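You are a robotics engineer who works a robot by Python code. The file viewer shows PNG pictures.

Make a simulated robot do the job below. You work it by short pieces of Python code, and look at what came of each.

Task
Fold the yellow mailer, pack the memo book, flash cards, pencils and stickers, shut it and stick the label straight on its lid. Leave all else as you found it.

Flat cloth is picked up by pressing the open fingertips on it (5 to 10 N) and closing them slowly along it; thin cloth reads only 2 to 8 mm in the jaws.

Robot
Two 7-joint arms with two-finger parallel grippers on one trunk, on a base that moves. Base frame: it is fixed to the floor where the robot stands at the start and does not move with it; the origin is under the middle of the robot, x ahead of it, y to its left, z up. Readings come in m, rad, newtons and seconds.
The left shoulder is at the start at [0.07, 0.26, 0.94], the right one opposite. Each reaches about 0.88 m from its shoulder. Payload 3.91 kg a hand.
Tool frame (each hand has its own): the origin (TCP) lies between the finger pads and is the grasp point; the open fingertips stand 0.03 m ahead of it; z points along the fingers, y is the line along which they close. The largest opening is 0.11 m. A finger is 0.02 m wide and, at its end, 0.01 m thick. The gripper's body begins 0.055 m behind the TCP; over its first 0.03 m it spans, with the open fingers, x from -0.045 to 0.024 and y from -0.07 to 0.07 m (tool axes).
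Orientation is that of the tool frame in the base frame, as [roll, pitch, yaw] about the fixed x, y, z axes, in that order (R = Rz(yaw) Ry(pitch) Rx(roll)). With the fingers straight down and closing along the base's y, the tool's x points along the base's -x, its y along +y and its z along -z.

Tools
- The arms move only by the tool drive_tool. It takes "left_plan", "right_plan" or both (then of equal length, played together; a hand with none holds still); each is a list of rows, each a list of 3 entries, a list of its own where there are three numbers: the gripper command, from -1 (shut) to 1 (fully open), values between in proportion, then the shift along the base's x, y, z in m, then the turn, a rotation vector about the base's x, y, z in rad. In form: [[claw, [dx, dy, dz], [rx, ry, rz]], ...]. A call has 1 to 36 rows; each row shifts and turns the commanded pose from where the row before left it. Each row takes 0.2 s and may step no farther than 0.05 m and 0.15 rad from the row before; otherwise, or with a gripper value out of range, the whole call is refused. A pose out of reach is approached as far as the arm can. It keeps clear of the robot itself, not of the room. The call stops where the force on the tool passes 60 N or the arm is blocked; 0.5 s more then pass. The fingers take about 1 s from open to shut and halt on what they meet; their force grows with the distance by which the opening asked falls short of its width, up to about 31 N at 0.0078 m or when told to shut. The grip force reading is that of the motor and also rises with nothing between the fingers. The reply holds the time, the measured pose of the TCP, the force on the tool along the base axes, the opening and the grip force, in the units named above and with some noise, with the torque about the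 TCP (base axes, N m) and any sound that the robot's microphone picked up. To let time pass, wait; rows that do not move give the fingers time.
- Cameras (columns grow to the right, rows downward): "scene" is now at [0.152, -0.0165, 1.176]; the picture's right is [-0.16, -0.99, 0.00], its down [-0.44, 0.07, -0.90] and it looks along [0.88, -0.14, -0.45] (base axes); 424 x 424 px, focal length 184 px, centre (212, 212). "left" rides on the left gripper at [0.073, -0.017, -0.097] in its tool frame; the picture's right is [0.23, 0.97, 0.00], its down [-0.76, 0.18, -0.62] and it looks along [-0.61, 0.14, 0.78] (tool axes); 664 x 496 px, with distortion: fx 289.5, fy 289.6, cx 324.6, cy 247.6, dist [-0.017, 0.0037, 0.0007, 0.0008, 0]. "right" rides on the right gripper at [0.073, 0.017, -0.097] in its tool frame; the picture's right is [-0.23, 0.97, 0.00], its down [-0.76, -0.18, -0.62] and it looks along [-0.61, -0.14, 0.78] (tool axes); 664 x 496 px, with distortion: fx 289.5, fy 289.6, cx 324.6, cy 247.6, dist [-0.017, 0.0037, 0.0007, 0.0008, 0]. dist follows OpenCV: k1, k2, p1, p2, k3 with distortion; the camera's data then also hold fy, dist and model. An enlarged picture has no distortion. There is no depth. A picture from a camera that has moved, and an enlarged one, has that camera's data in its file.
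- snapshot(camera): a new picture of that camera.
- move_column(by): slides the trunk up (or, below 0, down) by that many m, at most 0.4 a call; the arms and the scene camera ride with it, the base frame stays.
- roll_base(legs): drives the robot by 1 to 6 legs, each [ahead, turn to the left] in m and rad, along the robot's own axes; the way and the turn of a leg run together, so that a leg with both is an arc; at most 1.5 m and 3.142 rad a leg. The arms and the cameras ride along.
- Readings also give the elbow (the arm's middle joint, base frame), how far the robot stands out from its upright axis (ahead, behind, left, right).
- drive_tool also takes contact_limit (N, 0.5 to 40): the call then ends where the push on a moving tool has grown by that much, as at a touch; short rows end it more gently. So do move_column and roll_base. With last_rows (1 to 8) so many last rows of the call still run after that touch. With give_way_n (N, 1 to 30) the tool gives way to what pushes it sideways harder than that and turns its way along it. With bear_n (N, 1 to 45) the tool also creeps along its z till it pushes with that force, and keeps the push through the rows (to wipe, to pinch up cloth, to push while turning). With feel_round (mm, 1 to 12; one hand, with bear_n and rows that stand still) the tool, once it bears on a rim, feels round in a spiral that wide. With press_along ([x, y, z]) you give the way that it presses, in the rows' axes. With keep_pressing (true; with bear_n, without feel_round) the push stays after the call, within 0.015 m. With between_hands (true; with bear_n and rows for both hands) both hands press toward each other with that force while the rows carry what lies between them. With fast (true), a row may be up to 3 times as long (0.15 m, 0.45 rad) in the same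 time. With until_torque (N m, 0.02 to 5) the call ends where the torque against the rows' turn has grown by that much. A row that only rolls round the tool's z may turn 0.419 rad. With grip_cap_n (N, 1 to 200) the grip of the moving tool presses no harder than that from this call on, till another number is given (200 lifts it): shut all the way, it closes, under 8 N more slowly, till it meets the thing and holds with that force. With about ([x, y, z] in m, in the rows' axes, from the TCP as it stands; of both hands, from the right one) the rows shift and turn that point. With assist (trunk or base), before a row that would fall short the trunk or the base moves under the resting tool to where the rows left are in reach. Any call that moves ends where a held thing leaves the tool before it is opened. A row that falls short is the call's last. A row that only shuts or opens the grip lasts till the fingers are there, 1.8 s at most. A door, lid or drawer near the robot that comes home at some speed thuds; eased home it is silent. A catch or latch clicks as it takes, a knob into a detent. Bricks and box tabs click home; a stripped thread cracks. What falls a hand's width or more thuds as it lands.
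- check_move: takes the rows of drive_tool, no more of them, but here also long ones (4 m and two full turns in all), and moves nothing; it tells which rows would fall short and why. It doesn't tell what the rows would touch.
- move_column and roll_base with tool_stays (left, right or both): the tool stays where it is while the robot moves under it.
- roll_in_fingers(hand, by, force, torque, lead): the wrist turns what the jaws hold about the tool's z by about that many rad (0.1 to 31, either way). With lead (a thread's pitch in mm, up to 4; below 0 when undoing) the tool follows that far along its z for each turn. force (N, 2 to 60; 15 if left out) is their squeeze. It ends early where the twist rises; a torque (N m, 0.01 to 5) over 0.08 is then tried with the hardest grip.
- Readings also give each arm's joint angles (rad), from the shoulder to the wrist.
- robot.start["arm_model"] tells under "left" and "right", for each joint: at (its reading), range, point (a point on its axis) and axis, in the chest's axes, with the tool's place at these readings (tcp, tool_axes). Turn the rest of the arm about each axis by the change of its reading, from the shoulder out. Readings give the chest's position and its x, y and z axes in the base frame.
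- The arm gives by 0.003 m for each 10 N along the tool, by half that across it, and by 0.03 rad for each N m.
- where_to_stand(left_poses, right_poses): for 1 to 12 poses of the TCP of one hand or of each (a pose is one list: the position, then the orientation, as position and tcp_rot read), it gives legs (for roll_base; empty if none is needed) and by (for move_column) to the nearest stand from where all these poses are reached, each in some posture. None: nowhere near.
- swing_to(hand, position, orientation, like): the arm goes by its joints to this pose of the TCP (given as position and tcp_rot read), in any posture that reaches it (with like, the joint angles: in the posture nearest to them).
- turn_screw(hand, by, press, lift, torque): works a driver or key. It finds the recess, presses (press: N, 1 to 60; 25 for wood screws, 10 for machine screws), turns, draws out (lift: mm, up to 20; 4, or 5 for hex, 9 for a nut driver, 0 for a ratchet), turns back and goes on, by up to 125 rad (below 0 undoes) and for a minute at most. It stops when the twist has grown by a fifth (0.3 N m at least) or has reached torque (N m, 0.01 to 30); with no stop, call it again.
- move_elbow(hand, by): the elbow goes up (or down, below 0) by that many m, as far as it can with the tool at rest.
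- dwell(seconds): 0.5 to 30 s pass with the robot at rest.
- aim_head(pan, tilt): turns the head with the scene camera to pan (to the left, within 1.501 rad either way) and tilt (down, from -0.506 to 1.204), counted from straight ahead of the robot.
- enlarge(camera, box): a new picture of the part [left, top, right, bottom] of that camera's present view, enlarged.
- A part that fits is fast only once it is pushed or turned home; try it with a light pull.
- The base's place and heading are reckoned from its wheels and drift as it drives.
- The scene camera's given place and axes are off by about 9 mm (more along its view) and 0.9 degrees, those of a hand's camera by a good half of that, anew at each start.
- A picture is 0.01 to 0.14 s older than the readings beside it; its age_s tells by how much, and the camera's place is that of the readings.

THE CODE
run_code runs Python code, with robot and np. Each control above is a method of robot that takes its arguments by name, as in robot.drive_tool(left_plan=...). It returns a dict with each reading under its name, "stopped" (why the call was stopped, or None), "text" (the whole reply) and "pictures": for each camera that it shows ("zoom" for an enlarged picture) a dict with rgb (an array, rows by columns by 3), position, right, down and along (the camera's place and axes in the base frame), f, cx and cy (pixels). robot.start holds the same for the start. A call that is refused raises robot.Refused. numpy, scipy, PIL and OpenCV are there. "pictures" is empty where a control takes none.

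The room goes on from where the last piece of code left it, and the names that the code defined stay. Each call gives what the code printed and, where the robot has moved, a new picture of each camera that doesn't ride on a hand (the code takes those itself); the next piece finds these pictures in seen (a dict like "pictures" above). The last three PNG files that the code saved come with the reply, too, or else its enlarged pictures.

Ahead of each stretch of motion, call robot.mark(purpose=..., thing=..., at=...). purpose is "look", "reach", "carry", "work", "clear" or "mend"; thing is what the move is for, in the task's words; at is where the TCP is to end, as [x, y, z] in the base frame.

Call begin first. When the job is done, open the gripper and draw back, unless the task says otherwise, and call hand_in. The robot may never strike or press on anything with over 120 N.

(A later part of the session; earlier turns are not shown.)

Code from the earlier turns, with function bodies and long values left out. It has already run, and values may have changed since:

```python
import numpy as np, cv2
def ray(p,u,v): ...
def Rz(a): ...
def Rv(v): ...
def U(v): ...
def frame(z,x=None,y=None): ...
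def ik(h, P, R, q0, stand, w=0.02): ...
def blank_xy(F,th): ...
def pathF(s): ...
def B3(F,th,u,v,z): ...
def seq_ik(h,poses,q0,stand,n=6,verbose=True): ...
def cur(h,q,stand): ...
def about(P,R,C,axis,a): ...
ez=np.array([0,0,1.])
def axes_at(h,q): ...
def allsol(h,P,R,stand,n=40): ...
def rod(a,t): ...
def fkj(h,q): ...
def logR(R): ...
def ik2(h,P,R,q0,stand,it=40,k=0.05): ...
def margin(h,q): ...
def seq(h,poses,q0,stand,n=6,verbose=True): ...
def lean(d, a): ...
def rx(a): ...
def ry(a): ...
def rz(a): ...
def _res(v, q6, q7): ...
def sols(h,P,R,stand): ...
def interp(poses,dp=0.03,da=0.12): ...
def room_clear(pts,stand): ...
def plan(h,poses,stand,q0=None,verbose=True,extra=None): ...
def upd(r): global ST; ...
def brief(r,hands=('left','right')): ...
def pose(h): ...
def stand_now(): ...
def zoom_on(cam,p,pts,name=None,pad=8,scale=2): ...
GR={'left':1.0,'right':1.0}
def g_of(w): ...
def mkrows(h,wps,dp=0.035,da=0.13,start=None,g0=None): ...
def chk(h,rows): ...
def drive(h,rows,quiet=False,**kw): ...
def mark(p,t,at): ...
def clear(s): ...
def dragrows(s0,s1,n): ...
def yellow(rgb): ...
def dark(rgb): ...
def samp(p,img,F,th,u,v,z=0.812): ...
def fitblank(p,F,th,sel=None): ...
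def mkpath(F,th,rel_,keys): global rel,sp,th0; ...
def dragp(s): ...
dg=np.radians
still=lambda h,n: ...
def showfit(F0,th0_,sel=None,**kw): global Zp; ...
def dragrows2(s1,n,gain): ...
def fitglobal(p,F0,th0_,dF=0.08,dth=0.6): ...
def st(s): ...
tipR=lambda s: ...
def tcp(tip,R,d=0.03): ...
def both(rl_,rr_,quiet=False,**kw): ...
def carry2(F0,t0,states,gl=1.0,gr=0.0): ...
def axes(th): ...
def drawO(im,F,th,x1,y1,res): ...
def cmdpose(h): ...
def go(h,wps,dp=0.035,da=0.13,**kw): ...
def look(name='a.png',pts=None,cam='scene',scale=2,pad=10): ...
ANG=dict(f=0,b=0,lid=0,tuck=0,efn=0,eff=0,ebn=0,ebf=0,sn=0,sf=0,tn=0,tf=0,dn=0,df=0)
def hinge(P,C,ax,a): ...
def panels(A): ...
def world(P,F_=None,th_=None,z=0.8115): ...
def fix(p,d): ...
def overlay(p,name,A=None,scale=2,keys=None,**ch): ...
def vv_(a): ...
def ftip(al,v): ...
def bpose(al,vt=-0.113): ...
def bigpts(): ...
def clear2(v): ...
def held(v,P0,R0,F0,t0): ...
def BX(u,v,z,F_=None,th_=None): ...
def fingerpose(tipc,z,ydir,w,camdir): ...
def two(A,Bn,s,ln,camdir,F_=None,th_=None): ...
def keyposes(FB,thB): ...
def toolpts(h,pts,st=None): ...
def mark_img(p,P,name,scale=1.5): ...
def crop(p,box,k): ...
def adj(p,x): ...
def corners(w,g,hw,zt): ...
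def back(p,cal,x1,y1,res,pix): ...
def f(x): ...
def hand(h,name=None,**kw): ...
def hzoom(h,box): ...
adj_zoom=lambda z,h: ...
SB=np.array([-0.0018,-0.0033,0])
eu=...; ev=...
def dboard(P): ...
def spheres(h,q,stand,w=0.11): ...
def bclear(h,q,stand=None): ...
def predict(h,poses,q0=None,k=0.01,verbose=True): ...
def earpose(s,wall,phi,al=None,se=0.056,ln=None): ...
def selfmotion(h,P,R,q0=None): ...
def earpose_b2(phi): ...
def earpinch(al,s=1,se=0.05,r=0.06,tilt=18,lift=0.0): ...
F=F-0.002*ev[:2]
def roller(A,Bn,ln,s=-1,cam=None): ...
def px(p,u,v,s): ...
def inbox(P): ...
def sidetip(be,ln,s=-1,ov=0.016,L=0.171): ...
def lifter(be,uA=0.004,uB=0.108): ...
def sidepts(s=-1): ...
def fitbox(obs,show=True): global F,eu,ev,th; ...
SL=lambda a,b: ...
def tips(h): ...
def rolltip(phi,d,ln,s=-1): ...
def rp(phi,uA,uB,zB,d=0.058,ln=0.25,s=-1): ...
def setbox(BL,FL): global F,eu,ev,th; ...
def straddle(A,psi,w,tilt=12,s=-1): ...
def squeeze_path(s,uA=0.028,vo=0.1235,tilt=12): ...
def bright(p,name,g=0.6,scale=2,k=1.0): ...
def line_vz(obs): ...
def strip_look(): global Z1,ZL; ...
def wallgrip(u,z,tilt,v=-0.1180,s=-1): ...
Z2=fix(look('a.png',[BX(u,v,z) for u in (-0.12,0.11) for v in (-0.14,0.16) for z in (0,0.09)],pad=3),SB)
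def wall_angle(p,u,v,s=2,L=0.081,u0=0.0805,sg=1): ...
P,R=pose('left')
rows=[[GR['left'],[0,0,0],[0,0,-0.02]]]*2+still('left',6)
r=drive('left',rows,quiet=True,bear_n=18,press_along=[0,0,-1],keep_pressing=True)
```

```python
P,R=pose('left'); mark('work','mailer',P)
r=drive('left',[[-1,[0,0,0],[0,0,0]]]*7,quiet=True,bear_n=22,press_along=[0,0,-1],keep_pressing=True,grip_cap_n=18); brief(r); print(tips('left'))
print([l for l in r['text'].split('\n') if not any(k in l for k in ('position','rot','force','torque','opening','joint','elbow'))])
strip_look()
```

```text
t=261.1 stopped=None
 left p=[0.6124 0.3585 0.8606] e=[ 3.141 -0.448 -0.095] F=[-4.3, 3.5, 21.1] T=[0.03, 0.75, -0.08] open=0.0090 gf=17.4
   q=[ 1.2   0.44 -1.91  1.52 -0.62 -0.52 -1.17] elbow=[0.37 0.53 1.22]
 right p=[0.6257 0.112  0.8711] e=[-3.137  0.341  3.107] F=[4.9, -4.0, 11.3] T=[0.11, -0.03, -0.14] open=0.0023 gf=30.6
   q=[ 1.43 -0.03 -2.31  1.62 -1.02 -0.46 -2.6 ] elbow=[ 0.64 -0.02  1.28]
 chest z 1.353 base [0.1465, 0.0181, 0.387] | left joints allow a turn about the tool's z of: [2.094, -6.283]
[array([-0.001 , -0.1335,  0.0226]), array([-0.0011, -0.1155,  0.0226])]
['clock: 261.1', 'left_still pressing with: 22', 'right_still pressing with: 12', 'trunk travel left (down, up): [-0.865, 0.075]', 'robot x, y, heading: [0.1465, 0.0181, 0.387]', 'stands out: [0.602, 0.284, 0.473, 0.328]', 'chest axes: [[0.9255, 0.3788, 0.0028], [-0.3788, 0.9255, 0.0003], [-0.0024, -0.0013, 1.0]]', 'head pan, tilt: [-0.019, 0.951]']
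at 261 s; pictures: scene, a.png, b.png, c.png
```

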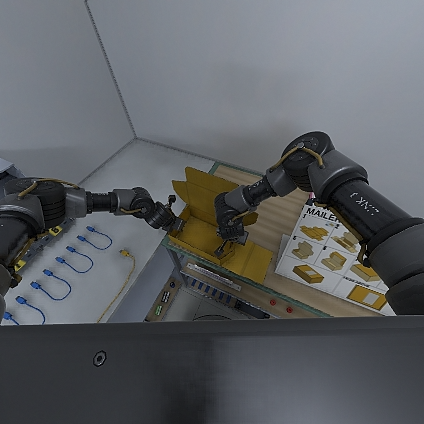

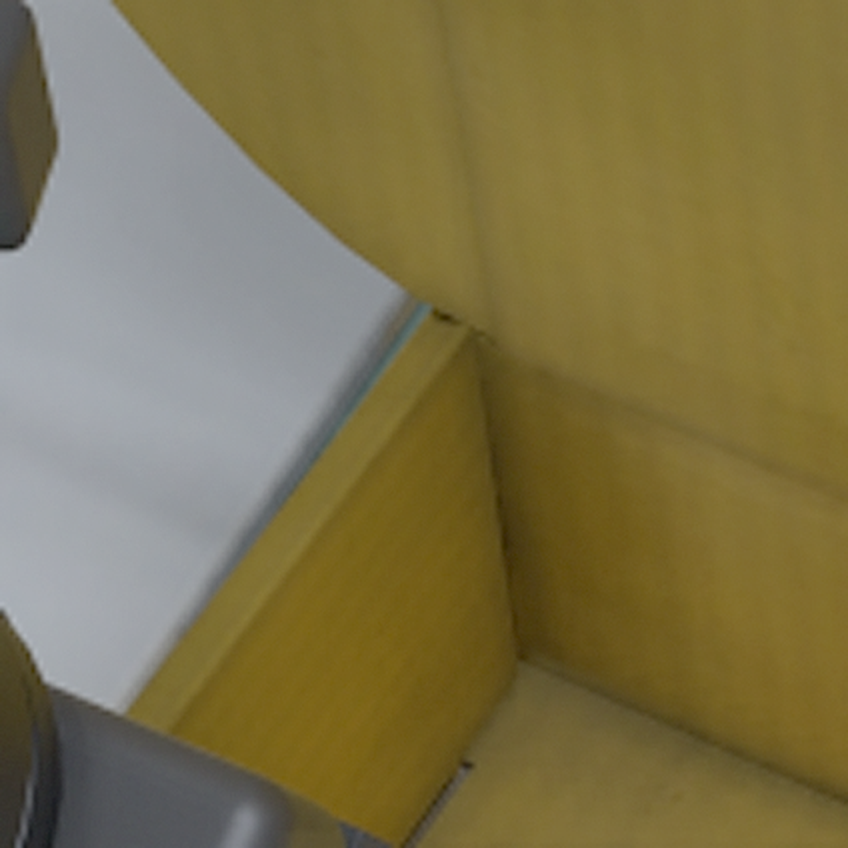

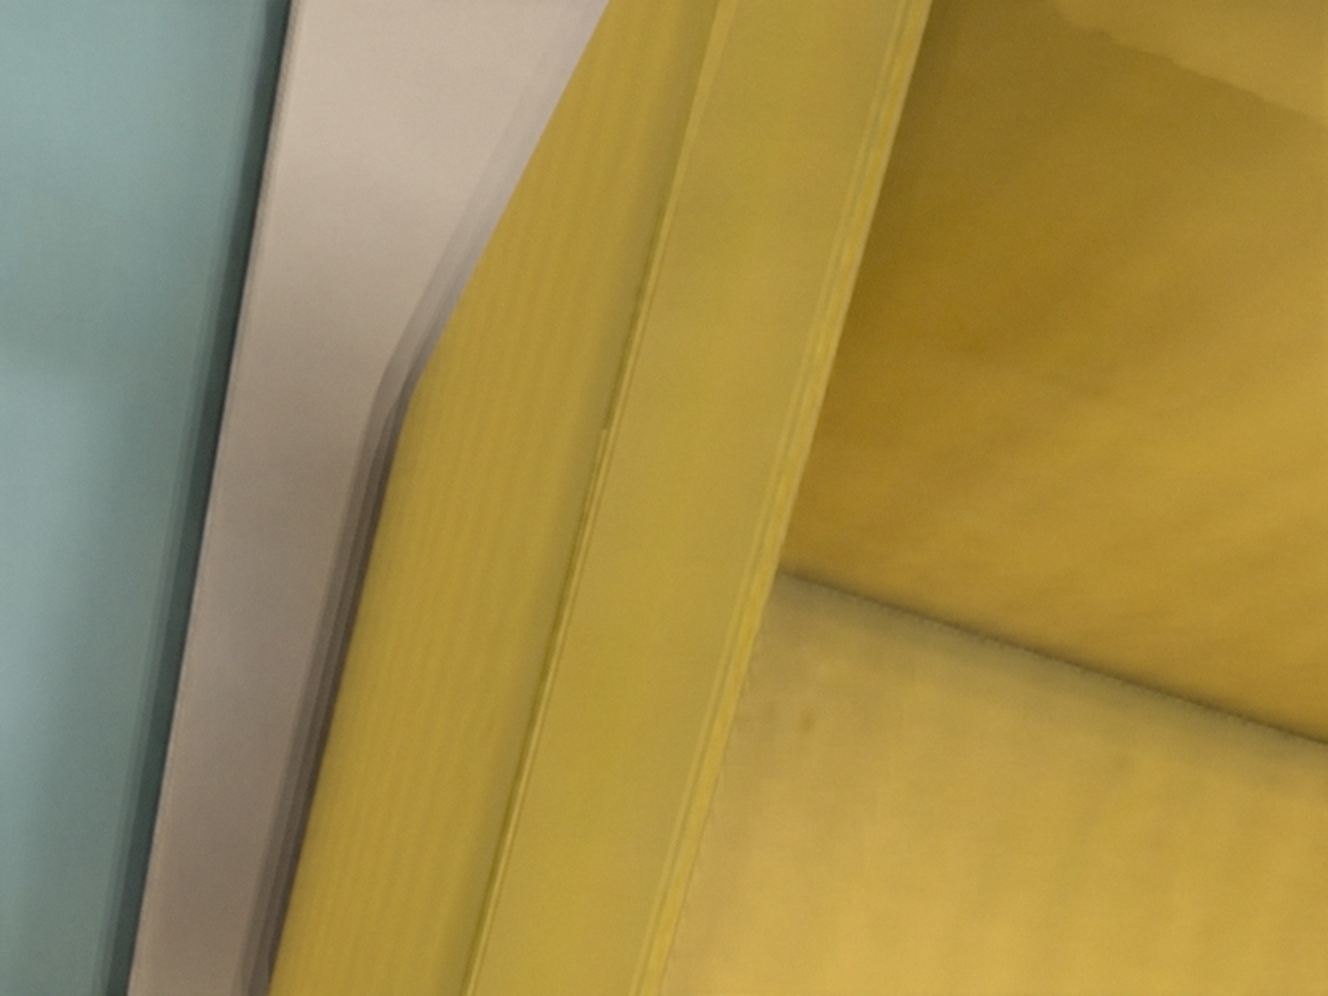

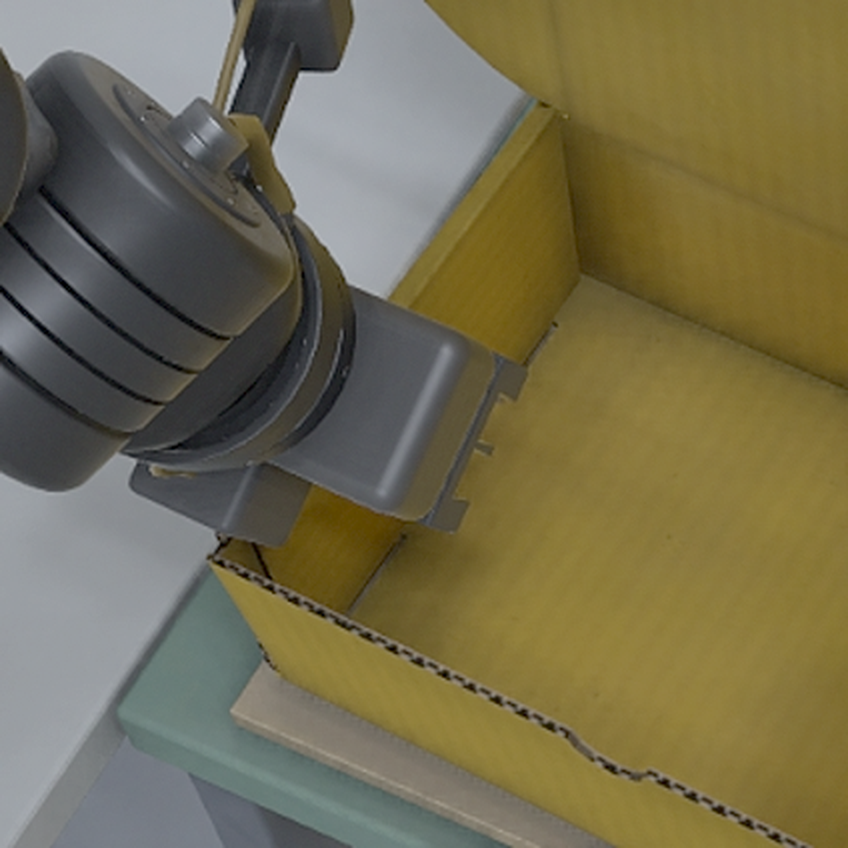

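```python
# refine the frame along v with the clamped wall (its middle is at v=-0.1185 in the model)
tl=tips('left'); dv=(tl[0][1]+tl[1][1])/2+0.1200; F=F+dv*ev[:2]*0.6; print('dv',dv,tips('left'),tips('right'))
P,R=cmdpose('right'); P,R=pose('right')
def rr(uA,uB,v,z,ln): return roller((uA,v,z),(uB,v,z),ln,1)
Wa=[(P+[0,0,0.003],R,g_of(0.02),1),(P+[0,0,0.065]+0.02*eu,R,g_of(0.03),3)]
Wb=[rr(0.026,0.100,0.170,0.10,0.1),rr(0.026,0.100,0.173,0.04,0.15)]
Wc=[rr(0.026,0.099,0.115,0.036,0.2),rr(0.036,0.098,0.092,0.034,0.22),rr(0.052,0.097,0.078,0.033,0.25),rr(0.058,0.097,0.062,0.032,0.28),rr(0.058,0.097,0.015,0.03,0.3)]
predict('right',Wa+Wb+Wc)
r1=mkrows('right',Wa+Wb,dp=0.03,da=0.14); r2=mkrows('right',Wc,dp=0.015,start=Wb[-1][:2],g0=Wb[-1][2]); print(len(r1),len(r2))
chk('right',r1+r2)
```

```text
dv -0.004500000000000004 [array([-0.001 , -0.1308,  0.0226]), array([-0.0011, -0.1128,  0.0226])] [array([-0.0366,  0.1272,  0.0319]), array([-0.0359,  0.1159,  0.0318])]
0 err 0.000 [ 1.43 -0.03 -2.3   1.62 -1.03 -0.46 -2.6 ] elbow [ 0.64 -0.03  1.28] board (0.124, 11)
1 err 0.000 [ 1.44 -0.02 -2.29  1.63 -1.04 -0.47 -2.59] elbow [ 0.64 -0.03  1.28] board (0.124, 11)
2 err 0.000 [ 1.55 -0.03 -2.21  1.81 -1.18 -0.43 -2.42] elbow [ 0.64 -0.02  1.33] board (0.147, 19)
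3 err 0.137 [ 1.36  0.   -1.98  2.33 -1.45 -0.65 -2.98] elbow [ 0.64 -0.03  1.26] board (0.105, 11)
4 err 0.264 [ 1.25  0.06 -1.69  2.47 -1.45 -0.5  -2.98] elbow [ 0.64 -0.05  1.23] board (0.072, 11)
5 err 0.316 [ 1.19  0.02 -1.53  2.39 -1.45 -0.46 -2.98] elbow [ 0.63 -0.04  1.21] board (0.071, 11)
6 err 0.336 [ 1.16 -0.01 -1.48  2.36 -1.45 -0.48 -2.98] elbow [ 0.62 -0.03  1.2 ] board (0.074, 11)
7 err 0.336 [ 1.18 -0.02 -1.45  2.33 -1.45 -0.47 -2.98] elbow [ 0.62 -0.03  1.21] board (0.08, 11)
8 err 0.406 [ 1.04 -0.07 -1.3   2.31 -1.45 -0.5  -2.98] elbow [ 0.59 -0.02  1.17] board (0.085, 11)
9 err 0.215 [ 2.02 -0.38 -2.54  2.03 -0.25 -0.37 -2.98] elbow [0.55 0.07 1.48] board (0.264, 19)
least board clearance (0.056, 11)
18 14
check right 32 : right hand would fall short: row 10, 11, 12, 13, 14, 15, 16, 17, 18 (row 10: joint 3, 7 at its end (1 is at the shoulder); short by 0.007 m and 0.14 rad; another posture of the arm reaches the last pose; with assist the robot looks for a place from which the rows are in reach)
at 261 s; pictures: scene
```

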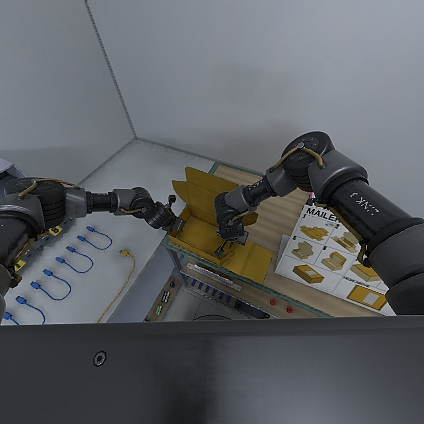

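```python
P,R=pose('right')
def fear(phi,se,z,tilt=0.0,off=0.0):
    p=dg(phi); d=-np.sin(p)*eu+np.cos(p)*ev; n=np.cos(p)*eu+np.sin(p)*ev
    Rr=frame(-ez,x=-d); return tcp(BX(0.083,0.1205,z)+se*d+off*n,Rr),Rr
Pe,Re=fear(64,0.046,0.035)
Rm=frame(lean(-eu,0.15),x=eu)
W=[(P+[0,0,0.004],R,g_of(0.03),1),(tcp(BX(-0.02,0.131,0.036),Rm),Rm,g_of(0.07),2),(tcp(BX(0.025,0.137,0.036),frame(-ez,x=eu)),Rz(-0.2)@frame(-ez,x=eu),g_of(0.07),3),(Pe,Re,g_of(0.03),3)]
predict('right',W); rows=mkrows('right',W); t=chk('right',rows)
if 'every row' in t:
    mark('reach','mailer',Pe); r=drive('right',rows,quiet=True); brief(r); print(tips('right'))
    ANG.update(f=85,eff=62,ebf=82,b=90); pr=hand('right','b.png')
    Z2=fix(look('a.png',[BX(u,v,z) for u in (-0.12,0.11) for v in (-0.14,0.16) for z in (0,0.09)],pad=3),SB); overlay(Z2,'a.png')
```

```text
0 err 0.000 [ 1.43 -0.03 -2.3   1.62 -1.03 -0.46 -2.6 ] elbow [ 0.64 -0.03  1.28] board (0.124, 11)
1 err 0.000 [ 1.44 -0.02 -2.29  1.63 -1.04 -0.46 -2.59] elbow [ 0.64 -0.03  1.28] board (0.125, 11)
2 err 0.000 [ 1.44  0.07 -2.22  1.63 -0.99 -0.3  -2.66] elbow [ 0.66 -0.06  1.29] board (0.118, 11)
3 err 0.000 [ 1.4   0.12 -2.14  1.68 -1.   -0.23 -2.48] elbow [ 0.66 -0.07  1.27] board (0.103, 11)
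4 err 0.000 [ 1.36  0.12 -2.09  1.72 -1.06 -0.29 -2.19] elbow [ 0.66 -0.08  1.26] board (0.091, 11)
least board clearance (0.091, 11)
check right 9 : every row is in reach
t=264.1 stopped=None
 left p=[0.6126 0.3582 0.8602] e=[ 3.141 -0.449 -0.1  ] F=[-4.6, 3.3, 21.5] T=[0.2, 1.43, 0.0] open=0.0090 gf=17.2
   q=[ 1.2   0.44 -1.91  1.53 -0.62 -0.52 -1.18] elbow=[0.37 0.53 1.22]
 right p=[0.5572 0.1021 0.8704] e=[ 3.138 -0.003  2.595] F=[0.3, 0.0, 0.0] T=[-0.02, 0.02, 0.02] open=0.0304 gf=0.1
   q=[ 1.36  0.11 -2.13  1.71 -1.01 -0.28 -2.2 ] elbow=[ 0.66 -0.07  1.26]
 chest z 1.354 base [0.1464, 0.0181, 0.387] | right joints allow a turn about the tool's z of: [5.411, -0.873]
[array([0.0494, 0.1565, 0.0293]), array([0.0325, 0.121 , 0.0295])]
at 264 s; pictures: scene, b.png, a.png
```

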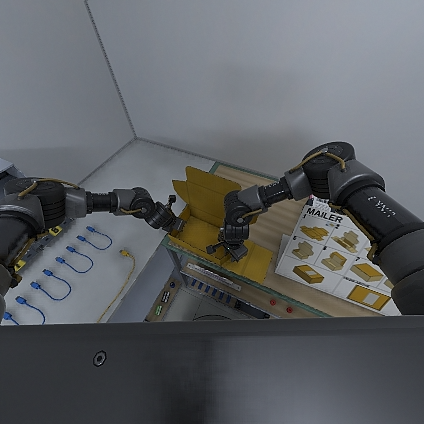

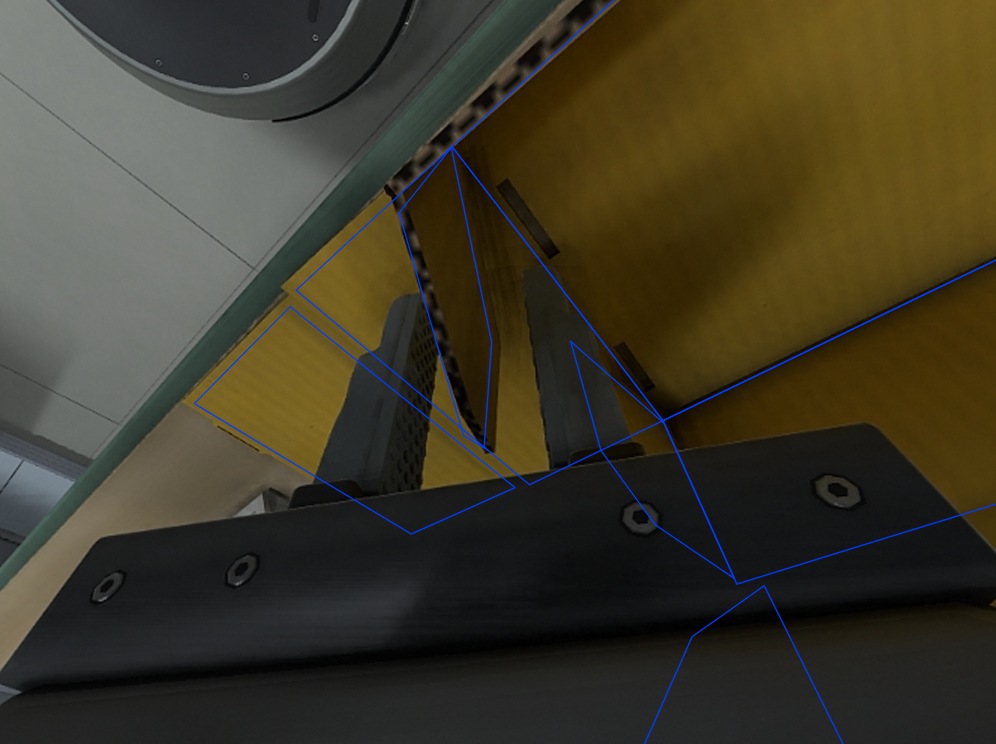

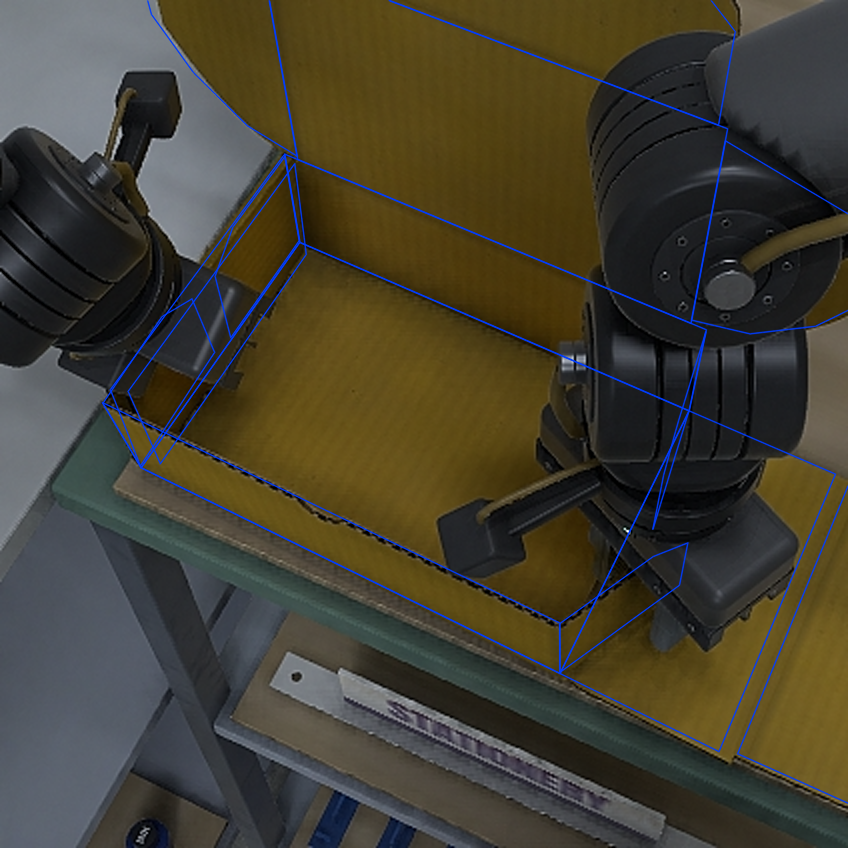

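```python
P,R=pose('right'); P1_,R1_=about(P,R,BX(0.0795,0,0),-ev,dg(6.0)); P1_=P1_+[0,0,-0.002]
mark('work','mailer',P1_)
r=drive('right',[[-1,[0,0,0],[0,0,0]]],quiet=True,grip_cap_n=200); brief(r,('right',))
r=drive('right',mkrows('right',[(P1_,R1_,-1,5)],start=(P,R))+still('right',2),quiet=True,contact_limit=25); brief(r); print(tips('right'))
print([l for l in r['text'].split('\n') if not any(k in l for k in ('position','rot','force','torque','opening','joint','elbow'))])
ANG.update(f=90); pr=hand('right','b.png')
Z2=fix(look('a.png',[BX(u,v,z) for u in (-0.12,0.11) for v in (-0.14,0.16) for z in (0,0.09)],pad=3),SB); overlay(Z2,'a.png')
```

```text
t=265.1 stopped=None
 right p=[0.5585 0.1016 0.8714] e=[ 3.121 -0.015  2.598] F=[0.1, -0.8, 1.5] T=[0.71, -0.2, 0.13] open=0.0026 gf=30.8
   q=[ 1.36  0.13 -2.13  1.72 -0.99 -0.3  -2.22] elbow=[ 0.66 -0.08  1.26]
 chest z 1.354 base [0.1465, 0.0181, 0.387] | right joints allow a turn about the tool's z of: [5.411, -0.873]
t=266.7 stopped=None
 left p=[0.6126 0.3578 0.8598] e=[ 3.137 -0.448 -0.101] F=[-5.0, 3.4, 22.2] T=[0.09, 1.02, -0.15] open=0.0091 gf=17.7
   q=[ 1.2   0.44 -1.91  1.52 -0.62 -0.52 -1.18] elbow=[0.37 0.53 1.22]
 right p=[0.5629 0.1014 0.8669] e=[-3.122 -0.111  2.595] F=[1.3, -1.7, 3.5] T=[0.86, -0.16, 0.1] open=0.0023 gf=31.5
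   q=[ 1.35  0.17 -2.11  1.66 -0.94 -0.18 -2.32] elbow=[ 0.66 -0.09  1.25]
 chest z 1.354 base [0.1464, 0.0181, 0.387] | right joints allow a turn about the tool's z of: [5.411, -0.873]
[array([0.0408, 0.1432, 0.0262]), array([0.036, 0.133, 0.026])]
['clock: 266.7', 'left_still pressing with: 22', 'trunk travel left (down, up): [-0.865, 0.075]', 'robot x, y, heading: [0.1464, 0.0181, 0.387]', 'stands out: [0.602, 0.284, 0.473, 0.37]', 'chest axes: [[0.9255, 0.3788, 0.0024], [-0.3788, 0.9255, 0.0005], [-0.0021, -0.0014, 1.0]]', 'head pan, tilt: [-0.019, 0.951]']
at 267 s; pictures: scene, b.png, a.png
```

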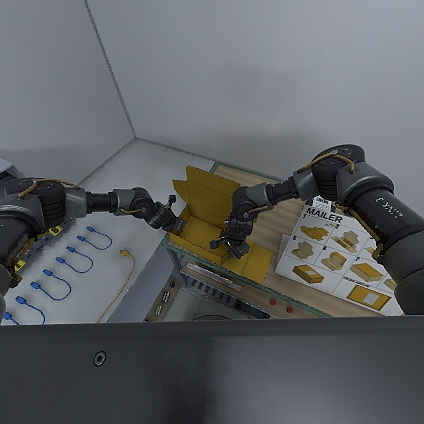

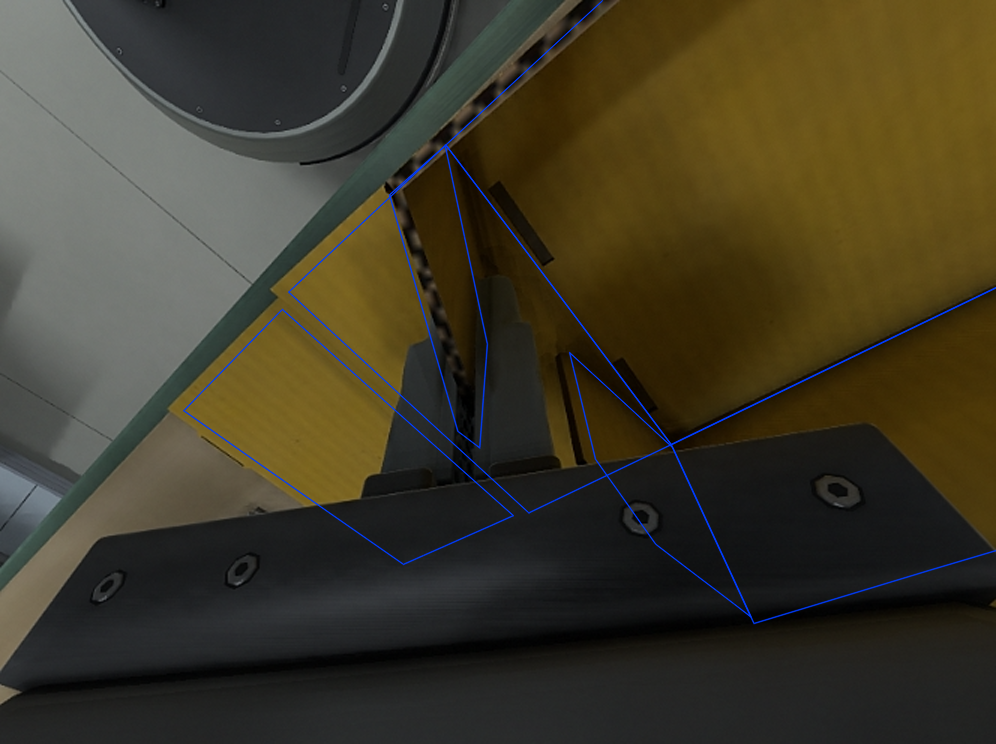

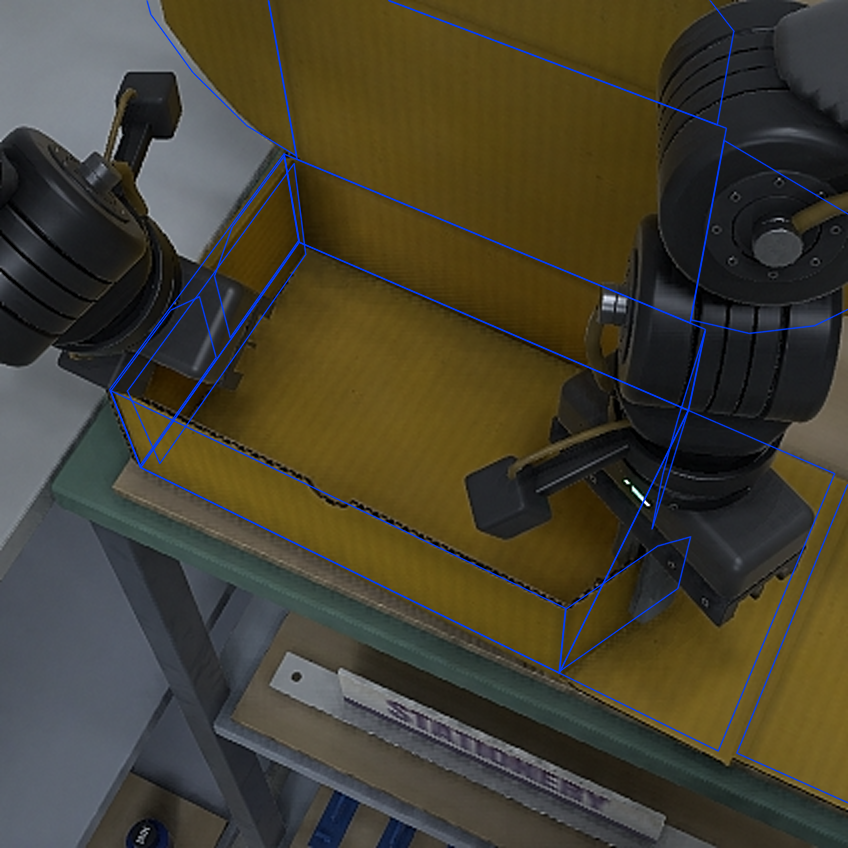

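```python
P,R=pose('right')
def vp(u,v,z,yaw,ln=0.0):
    Rr=Rz(dg(yaw))@frame(lean(-ev,ln),x=eu); return tcp(BX(u,v,z),Rr),Rr
g=g_of(0.035)
W=[(P+[0,0,0.003],R,g,1),vp(0.030,0.1045,0.031,-8)+(g,),vp(0.025,0.078,0.031,3,0.05)+(g,),vp(0.036,0.064,0.031,8,0.1)+(g,),vp(0.053,0.052,0.031,10,0.15)+(g,)]
predict('right',W); rows=mkrows('right',W,dp=0.012); t=chk('right',rows)
if 'every row' in t:
    mark('work','mailer',W[-1][0]); r=drive('right',rows,quiet=True); brief(r); print(tips('right'))
    ANG.update(eff=165); pr=hand('right','b.png')
    Z2=fix(look('a.png',[BX(u,v,z) for u in (-0.12,0.11) for v in (-0.14,0.16) for z in (0,0.09)],pad=3),SB); overlay(Z2,'a.png')
```

```text
0 err 0.000 [ 1.35  0.17 -2.11  1.66 -0.94 -0.18 -2.32] elbow [ 0.66 -0.09  1.26] board (0.088, 11)
1 err 0.000 [ 1.36  0.17 -2.1   1.67 -0.95 -0.18 -2.31] elbow [ 0.66 -0.09  1.26] board (0.089, 11)
2 err 0.000 [ 1.39  0.03 -2.15  1.58 -0.99 -0.18 -2.54] elbow [ 0.65 -0.04  1.27] board (0.106, 11)
3 err 0.000 [ 1.4  -0.   -2.17  1.52 -0.92 -0.16 -2.75] elbow [ 0.64 -0.03  1.27] board (0.113, 11)
4 err 0.000 [ 1.4  -0.01 -2.17  1.54 -0.87 -0.18 -2.83] elbow [ 0.64 -0.03  1.27] board (0.113, 11)
5 err 0.000 [ 1.39 -0.01 -2.17  1.56 -0.83 -0.22 -2.85] elbow [ 0.64 -0.03  1.27] board (0.11, 11)
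least board clearance (0.088, 11)
check right 11 : every row is in reach
t=269.5 stopped=None
 left p=[0.6128 0.358  0.8593] e=[-3.138 -0.44  -0.101] F=[-6.5, 1.1, 22.0] T=[0.08, 0.3, -0.05] open=0.0091 gf=18.0
   q=[ 1.2   0.44 -1.91  1.52 -0.63 -0.52 -1.17] elbow=[0.37 0.53 1.21]
 right p=[0.554  0.1853 0.8697] e=[ 3.016  0.011 -3.074] F=[0.4, -0.1, 0.5] T=[0.02, 0.01, 0.03] open=0.0357 gf=0.3
   q=[ 1.4  -0.04 -2.19  1.55 -0.83 -0.21 -2.82] elbow=[ 0.64 -0.02  1.27]
 chest z 1.353 base [0.1465, 0.0181, 0.387] | right joints allow a turn about the tool's z of: [6.109, -0.349]
[array([0.0491, 0.0745, 0.0261]), array([0.0566, 0.0308, 0.0317])]
at 269 s; pictures: scene, b.png, a.png
```

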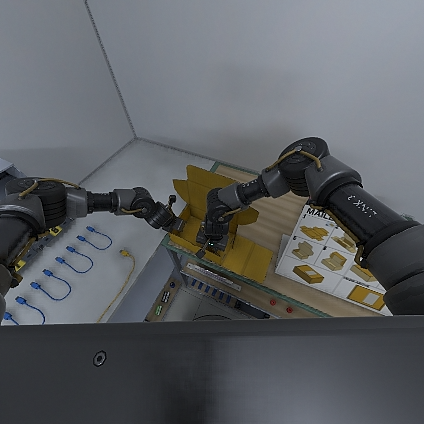

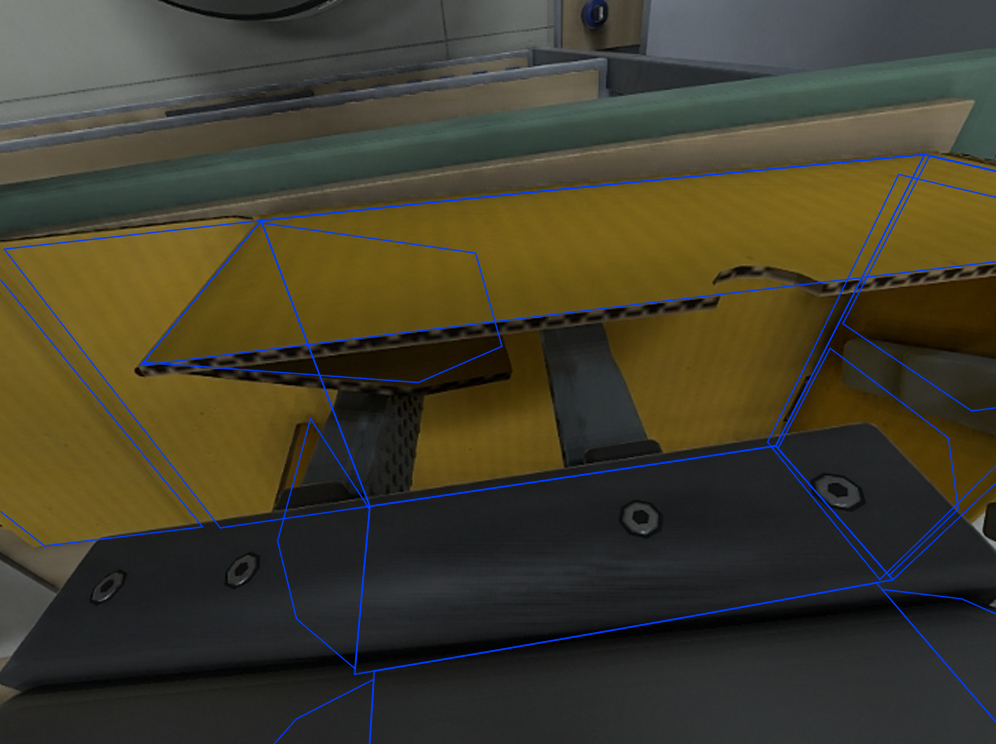

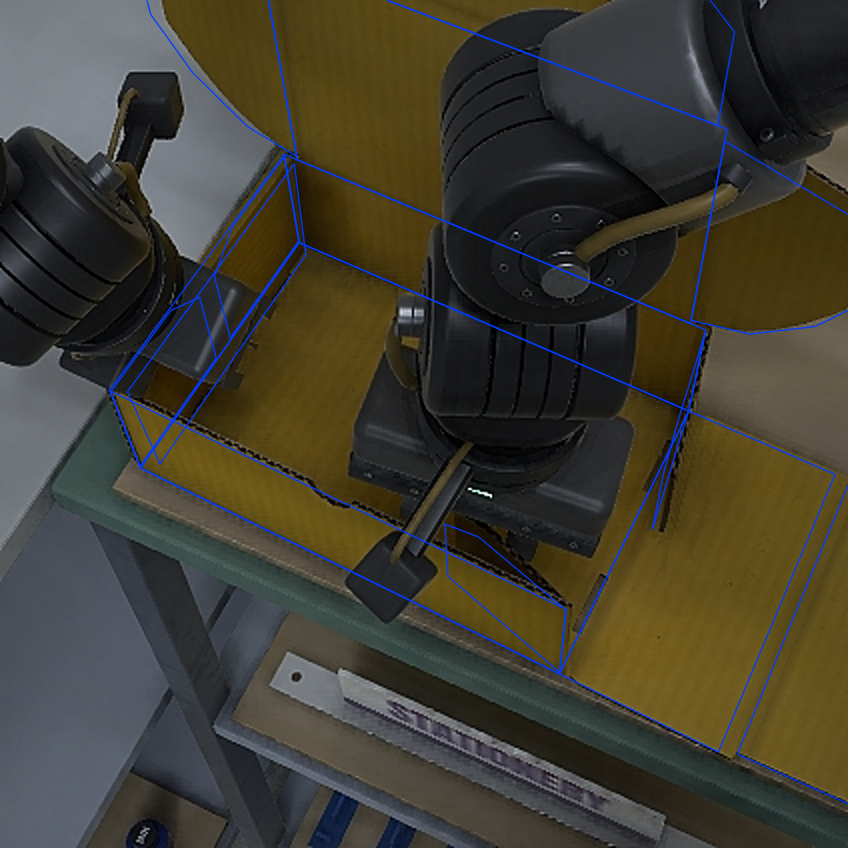

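```python
ZA=hzoom('right',[490,185,610,300]); bright(ZA,'a.png',g=0.6,k=1.5,scale=1.6)
ZB_=hzoom('right',[540,170,664,360]); bright(ZB_,'b.png',g=0.6,k=1.8,scale=1.6)
print(np.round(inbox(ZA['position']),4),ZA['f'])
Z1=fix(look('c.png',[BX(u,v,z) for u in (0.05,0.09) for v in (-0.125,-0.105) for z in (0.0,0.09)],pad=2),SB); bright(Z1,'c.png')
```

```text
[0.123  0.0612 0.1516] 1239.3
at 269 s; pictures: a.png, b.png, c.png
```

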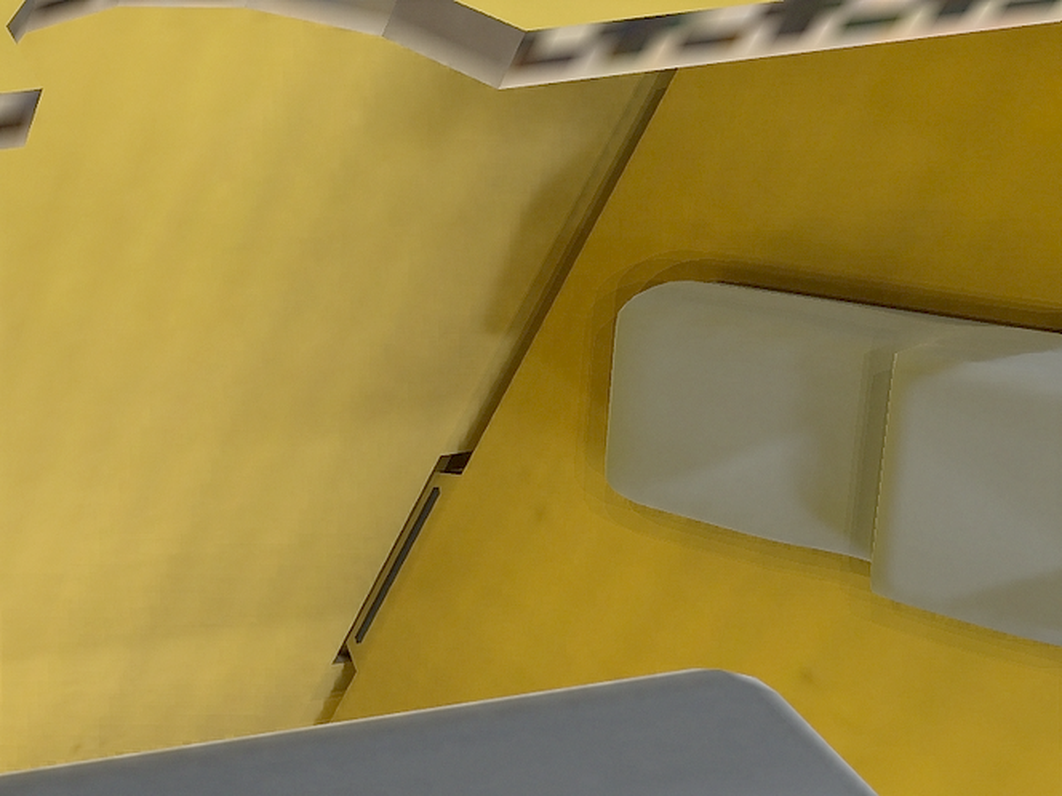

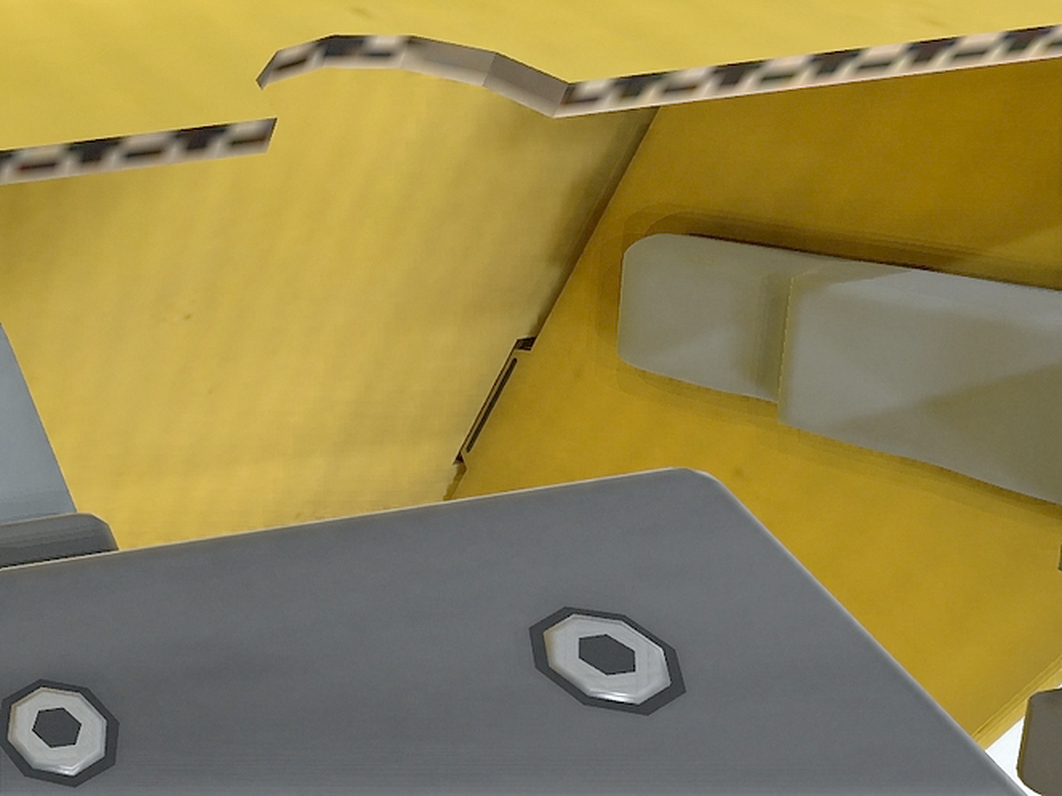

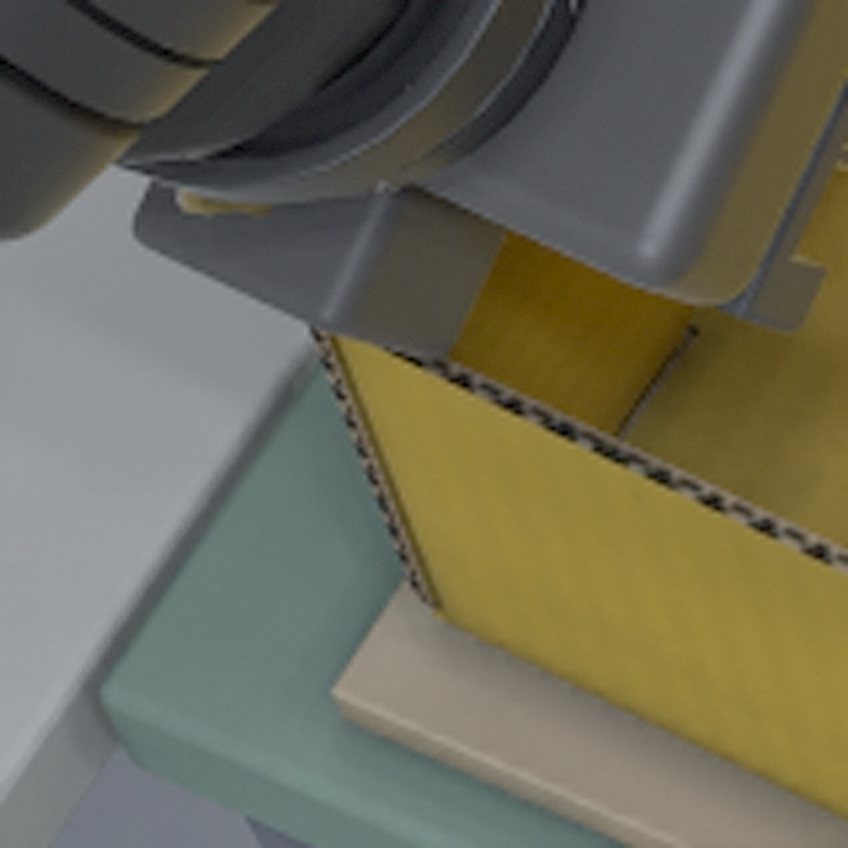

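```python
P,R=pose('left'); mark('work','mailer',P-[0,0,0.003])
r=drive('left',[[-1,[0,0,0],[0,0,0]]]*8,quiet=True,bear_n=30,press_along=[0,0,-1],keep_pressing=True,grip_cap_n=7); brief(r); print(tips('left'))
def extra(r): print([l for l in r['text'].split('\n') if not any(k in l for k in ('position','rot','force','torque','opening','joint','elbow','chest','stands out','head pan','trunk','robot x','clock'))])
extra(r)
ZA=hzoom('right',[490,185,610,300]); bright(ZA,'a.png',g=0.6,k=1.5,scale=1.6)
Z1=fix(look('c.png',[BX(u,v,z) for u in (-0.085,-0.04) for v in (-0.125,-0.105) for z in (0.07,0.09)],pad=2),SB); bright(Z1,'c.png')
```

```text
t=271.2 stopped=None
 left p=[0.6131 0.3586 0.8591] e=[-3.135 -0.434 -0.103] F=[-4.4, 4.3, 28.5] T=[0.05, 1.43, -0.14] open=0.0093 gf=7.2
   q=[ 1.2   0.43 -1.91  1.51 -0.64 -0.52 -1.17] elbow=[0.37 0.54 1.22]
 right p=[0.5536 0.1852 0.8684] e=[ 3.016  0.011 -3.074] F=[0.6, -0.8, 0.8] T=[0.01, -0.07, 0.0] open=0.0357 gf=0.4
   q=[ 1.4  -0.04 -2.2   1.55 -0.83 -0.21 -2.82] elbow=[ 0.64 -0.02  1.27]
 chest z 1.355 base [0.1464, 0.0181, 0.387] | left joints allow a turn about the tool's z of: [2.094, -6.283]
[array([-0.0014, -0.1313,  0.0209]), array([-0.0014, -0.113 ,  0.0208])]
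['left_still pressing with: 30']
at 271 s; pictures: scene, a.png, c.png
```

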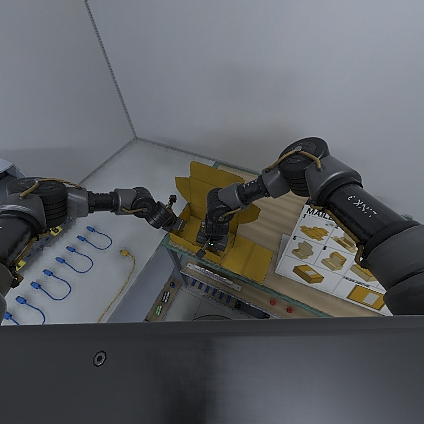

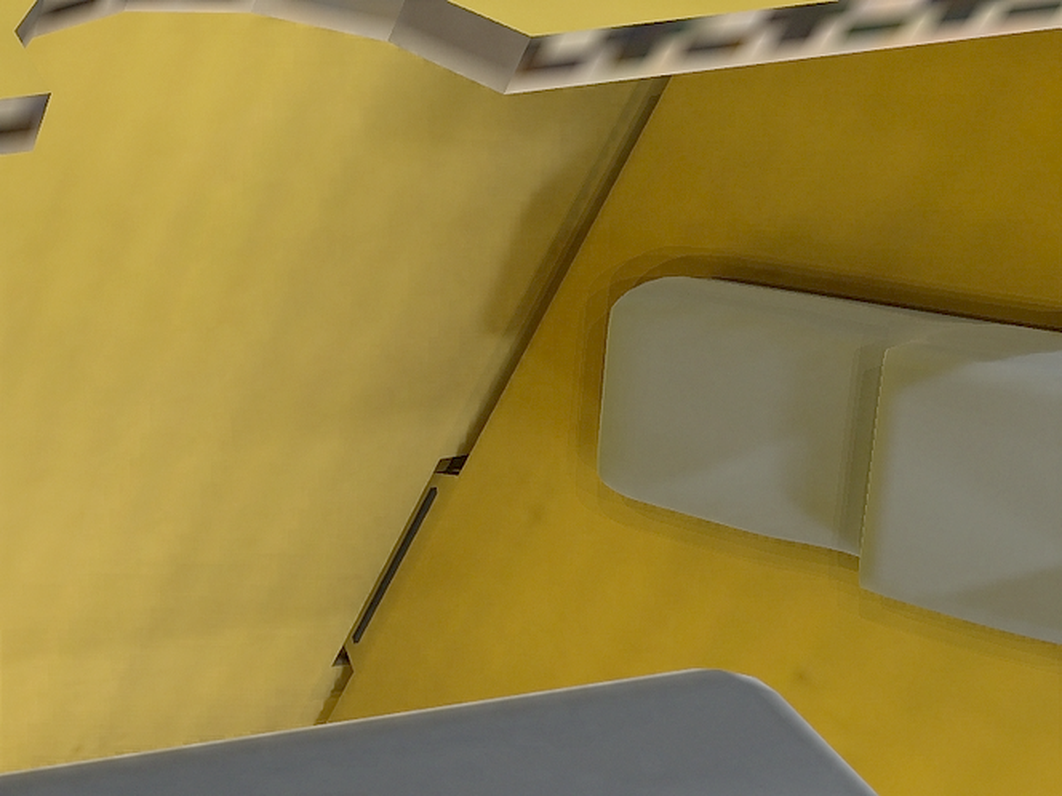

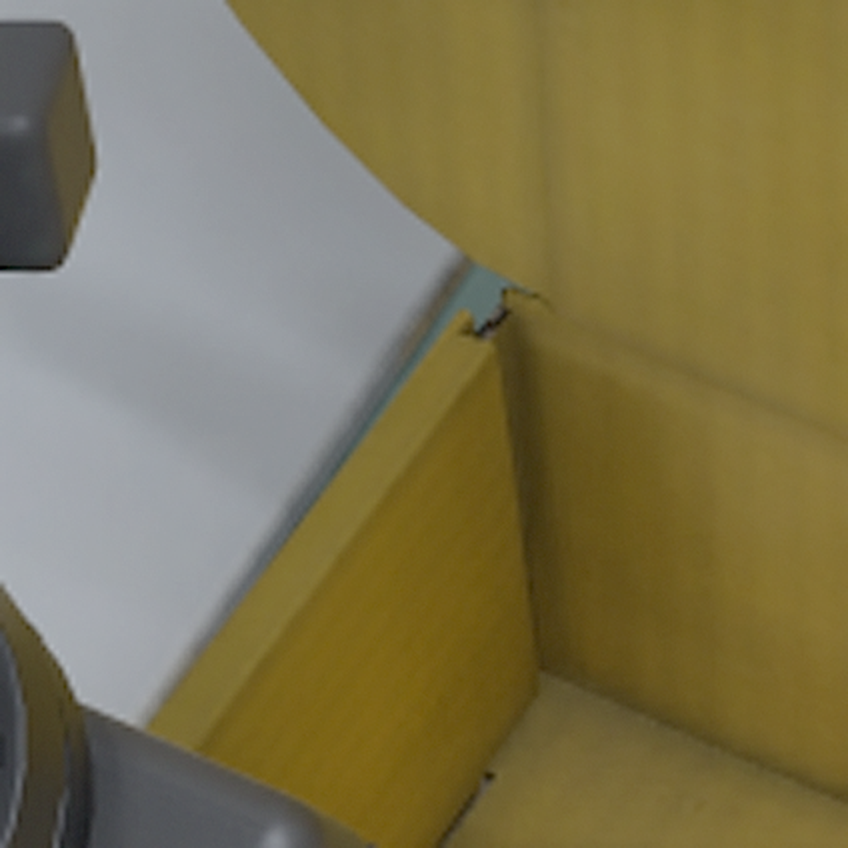

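```python
P,R=pose('left'); mark('work','mailer',P)
r=drive('left',[[g_of(0.017),[0,0,0],[0,0,0]]]*5,quiet=True,bear_n=12,press_along=[0,0,-1],keep_pressing=True,grip_cap_n=200); brief(r); print(tips('left')); extra(r)
ZA=hzoom('right',[490,185,610,300]); bright(ZA,'a.png',g=0.6,k=1.5,scale=1.6)
Z1=fix(look('c.png',[BX(u,v,z) for u in (-0.085,-0.04) for v in (-0.125,-0.105) for z in (0.07,0.09)],pad=2),SB); bright(Z1,'c.png')
```

```text
t=272.6 stopped=None
 left p=[0.6125 0.3577 0.8594] e=[-3.139 -0.447 -0.104] F=[-2.3, 1.8, 12.7] T=[0.02, 0.72, -0.1] open=0.0174 gf=0.1
   q=[ 1.2   0.44 -1.91  1.53 -0.62 -0.53 -1.18] elbow=[0.37 0.53 1.22]
 right p=[0.5564 0.1861 0.8697] e=[ 3.016  0.009 -3.074] F=[0.6, -0.7, 0.3] T=[-0.01, -0.02, 0.03] open=0.0357 gf=0.4
   q=[ 1.4  -0.04 -2.19  1.55 -0.83 -0.21 -2.82] elbow=[ 0.64 -0.02  1.27]
 chest z 1.354 base [0.1464, 0.0181, 0.387] | left joints allow a turn about the tool's z of: [2.094, -6.283]
[array([-0.0013, -0.1342,  0.0214]), array([-0.0012, -0.1078,  0.0213])]
['left_still pressing with: 12']
at 273 s; pictures: scene, a.png, c.png
```

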